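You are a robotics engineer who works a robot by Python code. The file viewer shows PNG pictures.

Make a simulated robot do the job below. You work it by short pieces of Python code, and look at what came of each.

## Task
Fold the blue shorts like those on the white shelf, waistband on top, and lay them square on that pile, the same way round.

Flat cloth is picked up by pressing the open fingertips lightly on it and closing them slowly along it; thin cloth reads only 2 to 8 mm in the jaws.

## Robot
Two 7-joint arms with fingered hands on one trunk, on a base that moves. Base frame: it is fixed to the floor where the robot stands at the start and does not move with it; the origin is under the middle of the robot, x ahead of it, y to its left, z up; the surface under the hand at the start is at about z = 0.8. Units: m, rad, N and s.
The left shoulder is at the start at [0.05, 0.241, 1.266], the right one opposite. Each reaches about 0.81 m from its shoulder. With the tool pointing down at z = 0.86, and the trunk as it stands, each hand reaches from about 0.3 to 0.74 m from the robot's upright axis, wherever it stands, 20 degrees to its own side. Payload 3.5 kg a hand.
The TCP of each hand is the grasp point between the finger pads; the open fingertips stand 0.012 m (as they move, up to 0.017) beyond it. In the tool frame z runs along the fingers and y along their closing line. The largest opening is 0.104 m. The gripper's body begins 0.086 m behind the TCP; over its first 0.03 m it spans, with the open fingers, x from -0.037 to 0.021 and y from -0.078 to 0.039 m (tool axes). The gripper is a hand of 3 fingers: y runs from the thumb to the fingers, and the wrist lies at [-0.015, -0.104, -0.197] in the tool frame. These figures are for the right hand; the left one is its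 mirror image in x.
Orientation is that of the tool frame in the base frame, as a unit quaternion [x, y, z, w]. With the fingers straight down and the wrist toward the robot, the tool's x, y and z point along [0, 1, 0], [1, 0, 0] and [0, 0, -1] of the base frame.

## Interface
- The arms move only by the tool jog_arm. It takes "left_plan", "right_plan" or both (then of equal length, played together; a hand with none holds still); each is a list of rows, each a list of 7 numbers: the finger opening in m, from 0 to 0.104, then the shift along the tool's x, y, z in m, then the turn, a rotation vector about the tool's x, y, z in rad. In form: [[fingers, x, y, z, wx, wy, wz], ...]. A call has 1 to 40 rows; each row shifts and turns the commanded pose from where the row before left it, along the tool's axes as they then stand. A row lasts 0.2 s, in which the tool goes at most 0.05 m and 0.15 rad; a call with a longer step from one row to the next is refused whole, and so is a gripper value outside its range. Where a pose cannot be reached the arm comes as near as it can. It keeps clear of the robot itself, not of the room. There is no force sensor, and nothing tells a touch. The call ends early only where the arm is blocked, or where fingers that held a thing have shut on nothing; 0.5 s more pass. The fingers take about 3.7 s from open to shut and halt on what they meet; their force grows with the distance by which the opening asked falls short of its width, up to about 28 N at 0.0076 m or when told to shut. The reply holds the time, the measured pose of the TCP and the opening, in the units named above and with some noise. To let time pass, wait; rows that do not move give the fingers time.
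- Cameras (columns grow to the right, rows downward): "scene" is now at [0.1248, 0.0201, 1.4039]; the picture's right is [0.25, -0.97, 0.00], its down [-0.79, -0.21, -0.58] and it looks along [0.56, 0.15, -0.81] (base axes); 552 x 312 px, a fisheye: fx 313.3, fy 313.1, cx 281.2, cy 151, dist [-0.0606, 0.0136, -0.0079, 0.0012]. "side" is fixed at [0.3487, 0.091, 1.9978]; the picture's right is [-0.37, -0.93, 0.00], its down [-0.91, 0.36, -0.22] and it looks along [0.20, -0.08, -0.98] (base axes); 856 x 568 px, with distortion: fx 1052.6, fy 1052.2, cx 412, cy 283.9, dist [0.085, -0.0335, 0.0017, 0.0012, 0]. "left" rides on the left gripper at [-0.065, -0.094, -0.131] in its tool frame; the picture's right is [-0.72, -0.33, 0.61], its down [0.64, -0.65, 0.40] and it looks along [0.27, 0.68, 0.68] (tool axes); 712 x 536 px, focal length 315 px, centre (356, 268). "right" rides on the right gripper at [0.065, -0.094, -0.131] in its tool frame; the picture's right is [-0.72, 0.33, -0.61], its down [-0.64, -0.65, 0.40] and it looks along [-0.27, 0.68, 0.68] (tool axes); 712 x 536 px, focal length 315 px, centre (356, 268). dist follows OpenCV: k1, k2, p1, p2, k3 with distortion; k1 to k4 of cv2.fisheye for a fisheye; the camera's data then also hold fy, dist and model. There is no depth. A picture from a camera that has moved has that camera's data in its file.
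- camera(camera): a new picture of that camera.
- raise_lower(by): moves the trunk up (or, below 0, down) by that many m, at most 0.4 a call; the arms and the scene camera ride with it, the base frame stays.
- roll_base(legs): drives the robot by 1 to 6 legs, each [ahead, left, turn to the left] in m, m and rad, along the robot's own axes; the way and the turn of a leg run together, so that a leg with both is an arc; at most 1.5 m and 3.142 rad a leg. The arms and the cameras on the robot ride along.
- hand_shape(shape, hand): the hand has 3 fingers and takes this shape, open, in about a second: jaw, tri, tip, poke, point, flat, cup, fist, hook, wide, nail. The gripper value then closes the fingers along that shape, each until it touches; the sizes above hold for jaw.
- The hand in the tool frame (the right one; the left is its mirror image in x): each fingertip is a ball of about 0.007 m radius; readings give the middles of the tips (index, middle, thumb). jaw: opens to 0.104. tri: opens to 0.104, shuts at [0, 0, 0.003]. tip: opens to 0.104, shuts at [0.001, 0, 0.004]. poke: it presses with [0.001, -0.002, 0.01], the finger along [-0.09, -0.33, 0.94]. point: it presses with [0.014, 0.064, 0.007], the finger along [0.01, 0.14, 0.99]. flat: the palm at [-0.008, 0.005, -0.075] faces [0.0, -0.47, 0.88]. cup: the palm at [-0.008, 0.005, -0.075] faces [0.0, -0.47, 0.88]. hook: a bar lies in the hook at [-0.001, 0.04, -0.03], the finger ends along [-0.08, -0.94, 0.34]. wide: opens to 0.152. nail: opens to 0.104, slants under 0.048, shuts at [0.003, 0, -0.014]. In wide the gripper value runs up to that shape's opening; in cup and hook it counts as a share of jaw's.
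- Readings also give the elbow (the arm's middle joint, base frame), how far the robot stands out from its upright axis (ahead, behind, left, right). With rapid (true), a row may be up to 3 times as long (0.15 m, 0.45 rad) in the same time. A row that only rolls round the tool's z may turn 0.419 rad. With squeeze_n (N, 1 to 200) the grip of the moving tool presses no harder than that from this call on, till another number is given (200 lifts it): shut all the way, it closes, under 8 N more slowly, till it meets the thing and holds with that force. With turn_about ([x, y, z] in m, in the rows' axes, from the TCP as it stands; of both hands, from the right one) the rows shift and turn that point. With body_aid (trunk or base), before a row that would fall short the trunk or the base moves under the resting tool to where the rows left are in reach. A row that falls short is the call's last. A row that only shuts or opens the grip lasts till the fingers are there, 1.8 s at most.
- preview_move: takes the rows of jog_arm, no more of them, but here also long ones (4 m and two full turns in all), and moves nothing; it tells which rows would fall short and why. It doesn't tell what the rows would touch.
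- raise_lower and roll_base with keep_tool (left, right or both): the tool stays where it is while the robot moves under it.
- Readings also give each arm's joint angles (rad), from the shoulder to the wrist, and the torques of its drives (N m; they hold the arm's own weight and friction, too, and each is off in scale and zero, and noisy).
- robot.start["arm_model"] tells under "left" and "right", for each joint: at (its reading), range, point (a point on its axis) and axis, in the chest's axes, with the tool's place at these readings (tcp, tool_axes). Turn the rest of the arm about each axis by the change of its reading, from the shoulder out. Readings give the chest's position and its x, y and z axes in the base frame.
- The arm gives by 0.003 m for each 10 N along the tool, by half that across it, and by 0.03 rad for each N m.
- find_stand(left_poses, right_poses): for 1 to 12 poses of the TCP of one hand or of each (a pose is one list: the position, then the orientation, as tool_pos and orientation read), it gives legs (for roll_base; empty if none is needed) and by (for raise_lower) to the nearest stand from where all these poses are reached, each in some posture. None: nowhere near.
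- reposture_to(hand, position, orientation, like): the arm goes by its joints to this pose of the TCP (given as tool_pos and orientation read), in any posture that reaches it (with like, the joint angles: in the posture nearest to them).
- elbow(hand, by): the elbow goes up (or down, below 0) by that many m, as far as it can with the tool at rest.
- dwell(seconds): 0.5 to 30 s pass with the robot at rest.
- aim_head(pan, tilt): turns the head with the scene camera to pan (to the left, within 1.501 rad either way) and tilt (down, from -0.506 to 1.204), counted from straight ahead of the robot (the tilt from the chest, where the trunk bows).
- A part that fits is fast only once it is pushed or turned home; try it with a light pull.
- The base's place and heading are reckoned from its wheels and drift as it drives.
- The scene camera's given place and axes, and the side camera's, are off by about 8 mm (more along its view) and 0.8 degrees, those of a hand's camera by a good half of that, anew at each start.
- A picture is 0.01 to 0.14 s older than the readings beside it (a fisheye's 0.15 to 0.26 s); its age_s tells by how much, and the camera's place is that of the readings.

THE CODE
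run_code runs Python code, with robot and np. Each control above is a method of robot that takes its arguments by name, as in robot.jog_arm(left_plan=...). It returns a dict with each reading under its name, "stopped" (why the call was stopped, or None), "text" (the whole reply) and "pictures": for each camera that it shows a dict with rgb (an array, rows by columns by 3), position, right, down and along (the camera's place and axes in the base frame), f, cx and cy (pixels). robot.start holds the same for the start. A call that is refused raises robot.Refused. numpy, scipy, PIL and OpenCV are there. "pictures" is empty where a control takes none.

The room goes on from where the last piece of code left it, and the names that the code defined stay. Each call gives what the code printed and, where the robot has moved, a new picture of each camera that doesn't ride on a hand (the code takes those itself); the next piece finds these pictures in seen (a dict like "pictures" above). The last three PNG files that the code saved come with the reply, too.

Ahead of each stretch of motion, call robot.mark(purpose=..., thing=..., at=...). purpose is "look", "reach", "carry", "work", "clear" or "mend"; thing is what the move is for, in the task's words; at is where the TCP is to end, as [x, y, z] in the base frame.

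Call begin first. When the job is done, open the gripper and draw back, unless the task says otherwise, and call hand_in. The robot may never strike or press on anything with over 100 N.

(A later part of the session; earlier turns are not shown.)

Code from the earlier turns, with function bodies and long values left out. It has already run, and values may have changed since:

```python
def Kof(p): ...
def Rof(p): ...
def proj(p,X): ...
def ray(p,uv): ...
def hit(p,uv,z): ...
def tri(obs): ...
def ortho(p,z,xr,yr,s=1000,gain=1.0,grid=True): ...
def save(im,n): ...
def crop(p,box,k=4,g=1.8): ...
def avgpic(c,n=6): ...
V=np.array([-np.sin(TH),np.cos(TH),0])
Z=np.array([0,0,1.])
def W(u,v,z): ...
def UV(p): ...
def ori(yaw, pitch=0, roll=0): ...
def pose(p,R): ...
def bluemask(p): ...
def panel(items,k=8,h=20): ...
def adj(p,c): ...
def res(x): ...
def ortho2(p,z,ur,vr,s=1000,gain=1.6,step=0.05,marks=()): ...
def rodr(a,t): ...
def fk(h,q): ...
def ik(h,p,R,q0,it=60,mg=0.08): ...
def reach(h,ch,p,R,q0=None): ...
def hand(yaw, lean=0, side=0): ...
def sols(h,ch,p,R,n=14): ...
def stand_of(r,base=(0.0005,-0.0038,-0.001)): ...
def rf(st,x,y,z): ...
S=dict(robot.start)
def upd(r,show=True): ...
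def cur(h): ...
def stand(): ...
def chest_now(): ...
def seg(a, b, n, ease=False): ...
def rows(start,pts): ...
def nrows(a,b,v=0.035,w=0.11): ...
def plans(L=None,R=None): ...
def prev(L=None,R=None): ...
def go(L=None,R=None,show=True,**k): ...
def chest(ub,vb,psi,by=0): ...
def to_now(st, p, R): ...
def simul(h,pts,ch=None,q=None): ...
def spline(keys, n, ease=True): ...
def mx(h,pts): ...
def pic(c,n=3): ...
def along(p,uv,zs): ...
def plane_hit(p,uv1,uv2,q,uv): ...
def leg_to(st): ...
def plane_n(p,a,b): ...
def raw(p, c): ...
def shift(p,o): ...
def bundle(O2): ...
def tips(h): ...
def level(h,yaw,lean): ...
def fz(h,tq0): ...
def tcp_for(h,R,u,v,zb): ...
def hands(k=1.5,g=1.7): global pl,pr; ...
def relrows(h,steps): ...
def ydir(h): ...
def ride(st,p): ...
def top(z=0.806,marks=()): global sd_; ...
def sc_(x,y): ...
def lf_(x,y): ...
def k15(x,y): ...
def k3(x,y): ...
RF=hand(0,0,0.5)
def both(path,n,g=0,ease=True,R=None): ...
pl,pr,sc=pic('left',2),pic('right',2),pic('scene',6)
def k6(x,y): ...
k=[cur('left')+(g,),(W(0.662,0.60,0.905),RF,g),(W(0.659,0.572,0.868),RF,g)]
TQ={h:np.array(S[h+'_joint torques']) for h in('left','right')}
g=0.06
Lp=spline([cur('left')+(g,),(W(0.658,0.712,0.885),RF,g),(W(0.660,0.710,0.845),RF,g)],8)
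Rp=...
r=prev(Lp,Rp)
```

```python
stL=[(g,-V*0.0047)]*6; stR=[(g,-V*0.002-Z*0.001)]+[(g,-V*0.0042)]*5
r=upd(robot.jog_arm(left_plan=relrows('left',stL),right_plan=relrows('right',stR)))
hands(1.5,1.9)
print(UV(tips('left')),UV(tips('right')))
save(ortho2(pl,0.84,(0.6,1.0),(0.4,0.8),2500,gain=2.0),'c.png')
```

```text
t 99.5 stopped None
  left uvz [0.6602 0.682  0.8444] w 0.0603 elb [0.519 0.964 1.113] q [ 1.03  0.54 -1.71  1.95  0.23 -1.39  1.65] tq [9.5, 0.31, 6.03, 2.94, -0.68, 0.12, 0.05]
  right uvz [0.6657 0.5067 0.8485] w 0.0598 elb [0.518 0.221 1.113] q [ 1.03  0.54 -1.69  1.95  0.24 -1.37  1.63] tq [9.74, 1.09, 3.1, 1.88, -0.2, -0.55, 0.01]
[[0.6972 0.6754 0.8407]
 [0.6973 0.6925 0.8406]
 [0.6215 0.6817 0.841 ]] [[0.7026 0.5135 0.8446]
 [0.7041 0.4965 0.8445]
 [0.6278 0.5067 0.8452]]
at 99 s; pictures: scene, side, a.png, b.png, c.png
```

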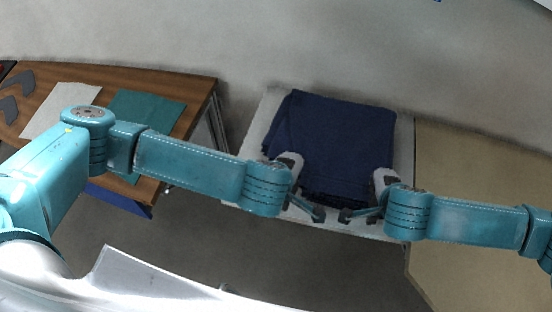

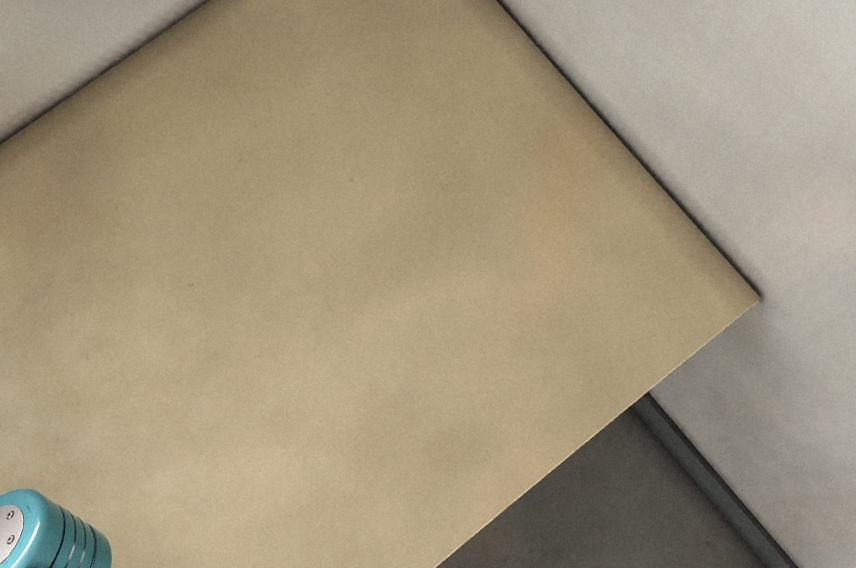

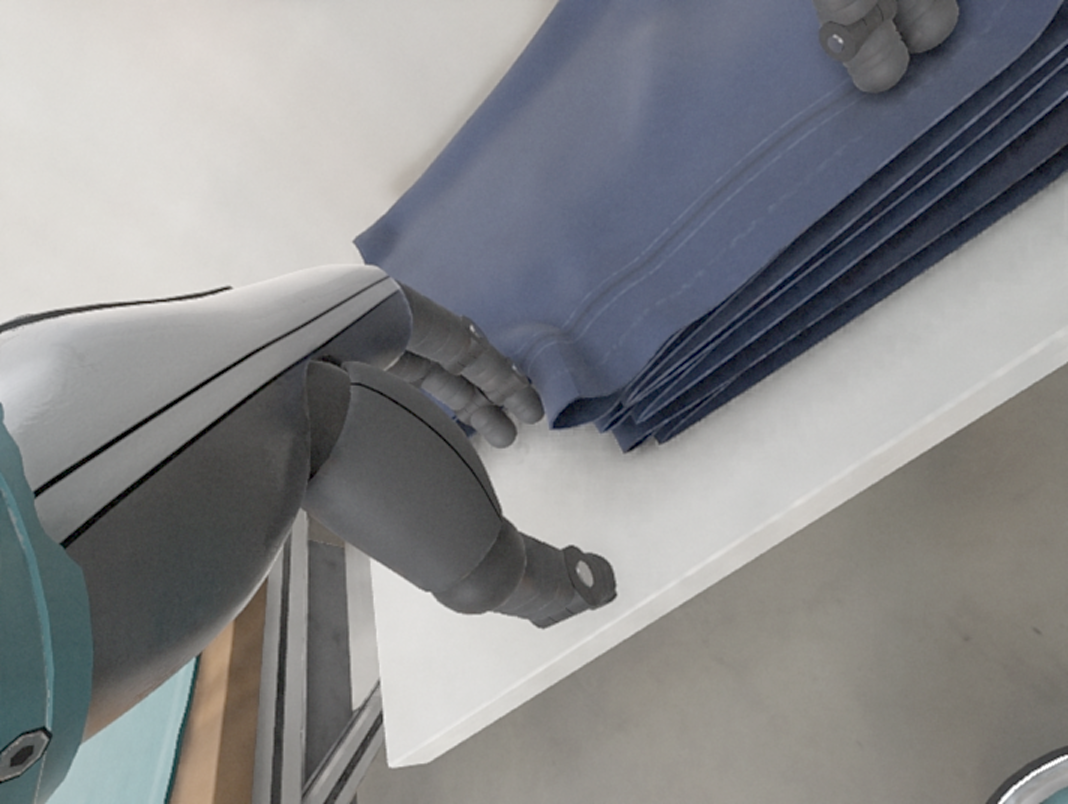

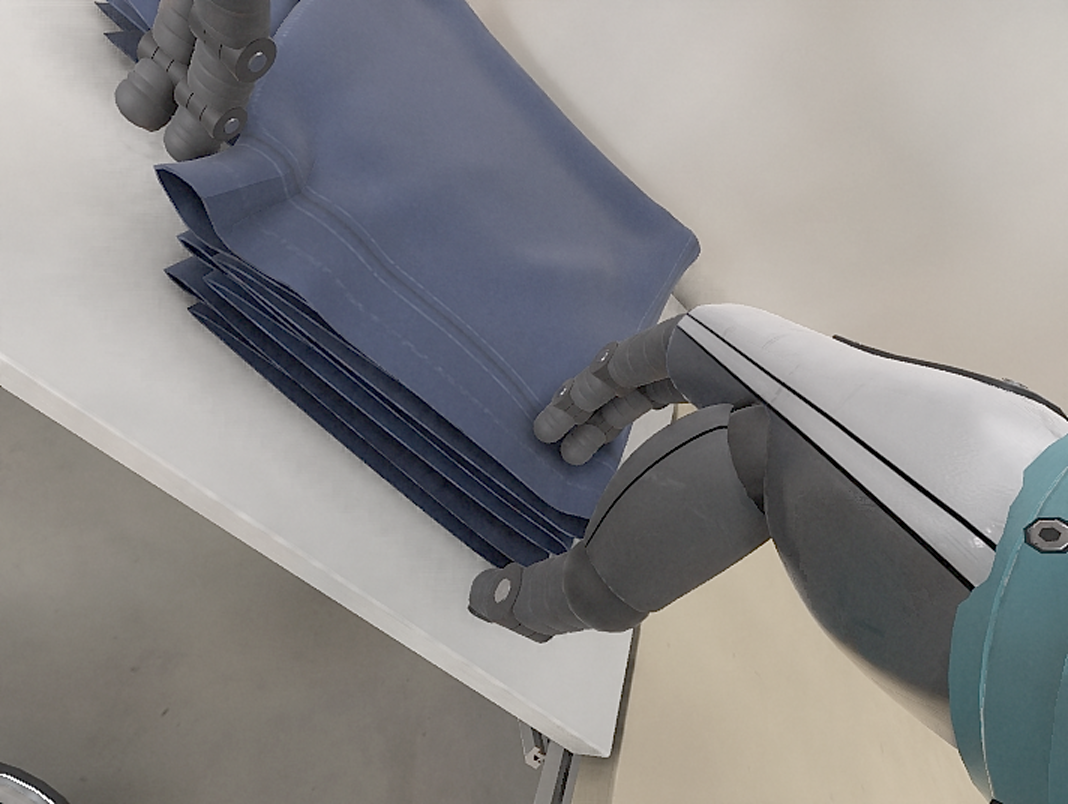

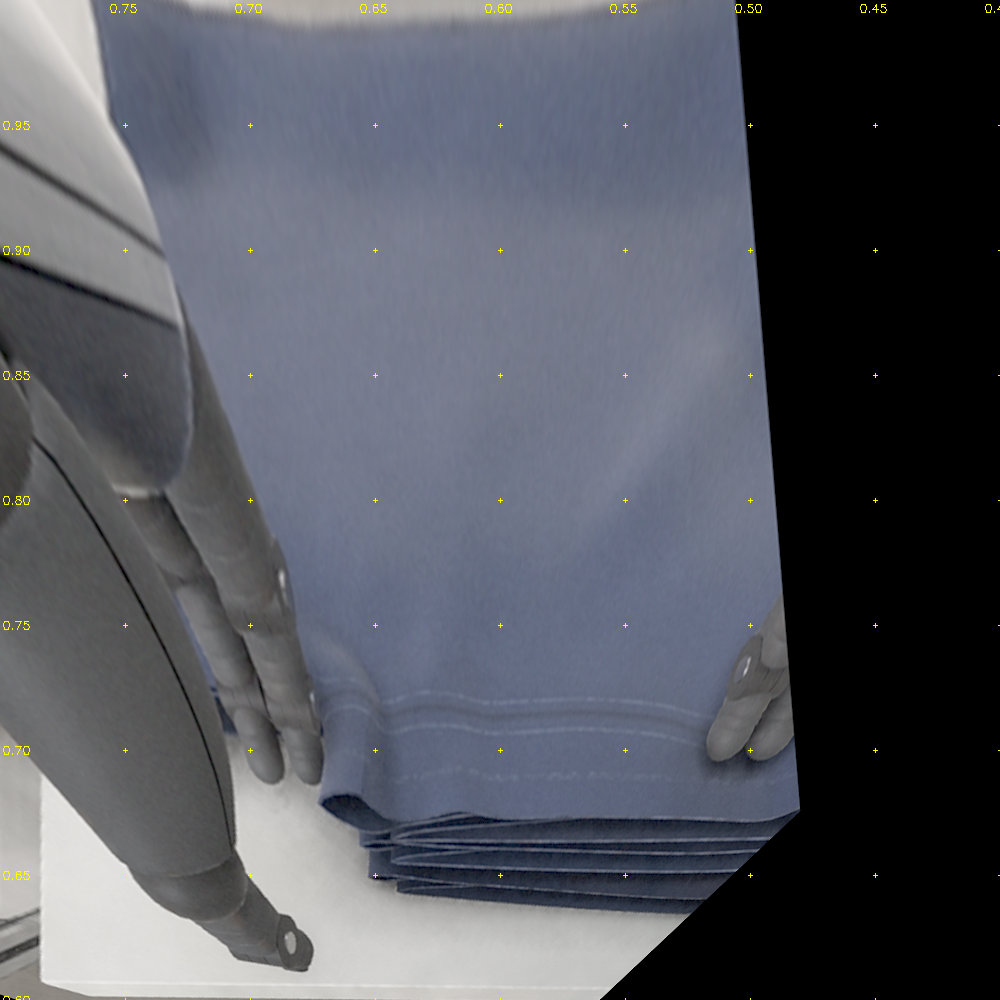

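```python
Lp=spline([cur('left')+(g,),(W(0.657,0.688,0.875),RF,0.066),(W(0.635,0.75,0.95),RF,0.09),(W(0.63,0.80,0.99),RF,0.104)],9)
Rp=spline([cur('right')+(g,),(W(0.665,0.506,0.882),RF,0.066),(W(0.635,0.45,0.95),RF,0.09),(W(0.63,0.40,0.99),RF,0.104)],9)
r=prev(Lp,Rp)
if 'every row' in r['text']:
    robot.mark(purpose='clear',thing='blue shorts',at=list(map(float,Lp[-1][0])))
    go(Lp,Rp)
    hands(1.5,1.9); sc=pic('scene',8); save(ortho2(sc,0.845,(0.55,1.0),(0.35,0.85),2000,gain=2.2),'c.png')
```

```text
every row is in reach
left fingertips at the last pose, as now bent (base frame): [[0.401, 0.956, 0.986], [0.396, 0.973, 0.986], [0.328, 0.94, 0.987]]
right fingertips at the last pose, as now bent (base frame): [[0.517, 0.585, 0.986], [0.523, 0.569, 0.986], [0.447, 0.557, 0.986]]
t 101.8 stopped None
  left uvz [0.63   0.8001 0.9901] w 0.0983 elb [0.454 1.085 1.212] q [ 1.26  1.08 -1.56  2.48  0.55 -1.43  1.48] tq [8.39, 2.01, 5.95, 1.92, -0.6, 0.09, 0.01]
  right uvz [0.6304 0.3995 0.9889] w 0.1038 elb [0.466 0.111 1.203] q [ 1.24  1.01 -1.53  2.47  0.55 -1.48  1.49] tq [9.87, 0.7, 4.22, 1.3, -0.65, -0.09, 0.01]
  err left [0.  0.1 0.1] mm 0.09 deg
  err right [ 0.4 -0.5 -1.1] mm 0.4 deg
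at 102 s; pictures: scene, side, a.png, b.png, c.png
```

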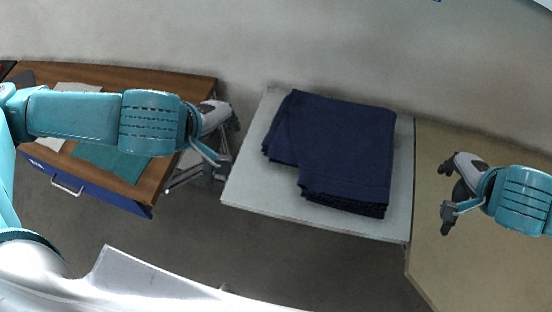

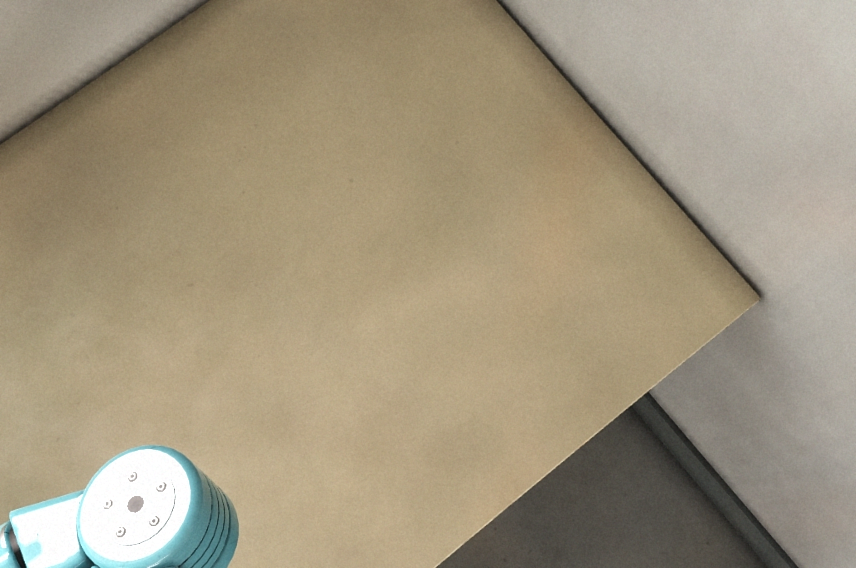

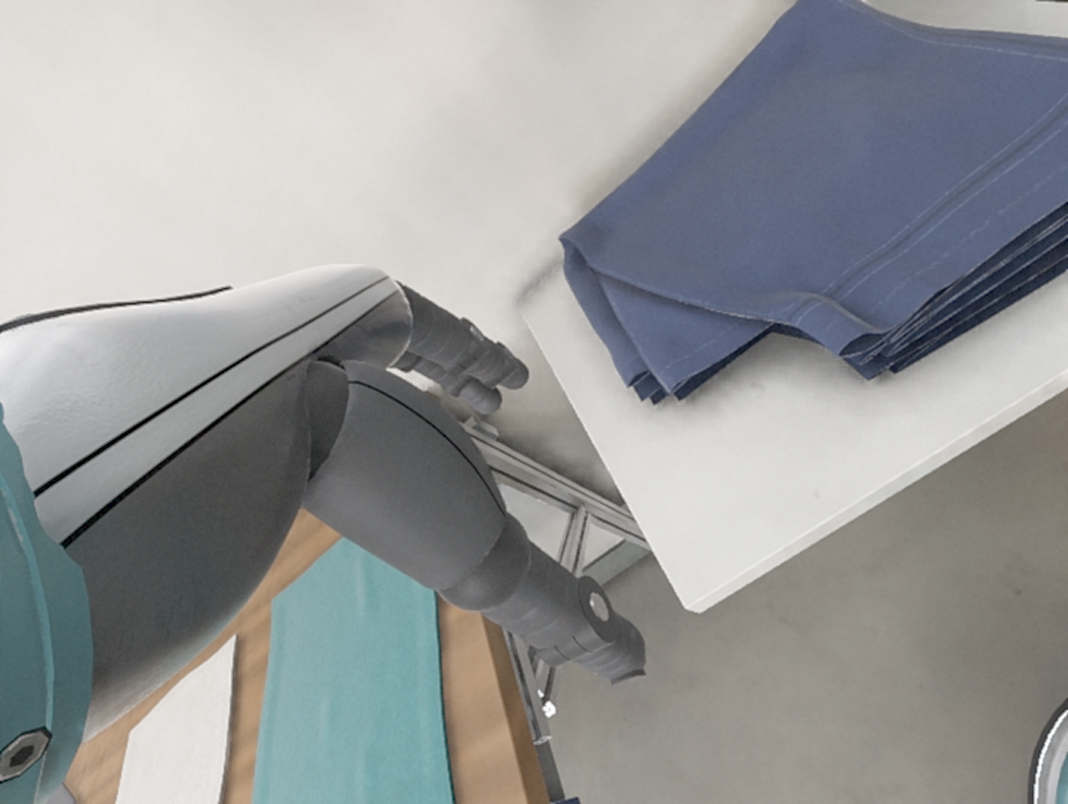

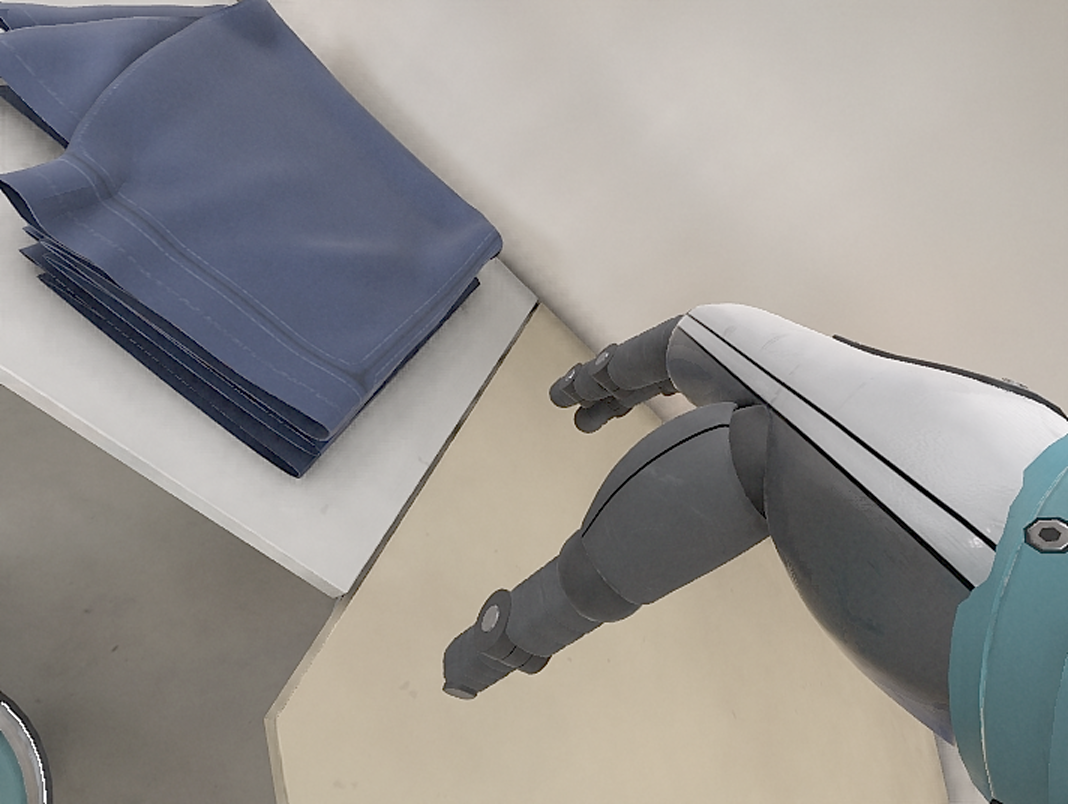

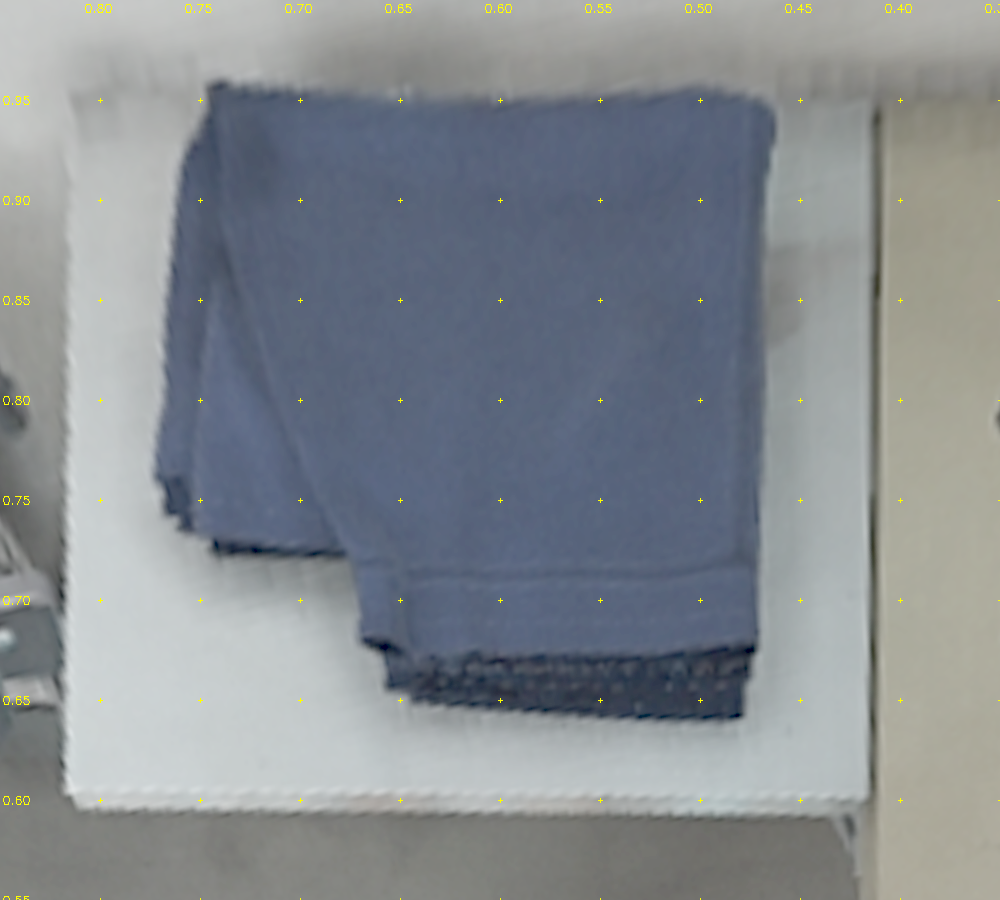

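Request:
hand_in()

```text
Handed in.
```

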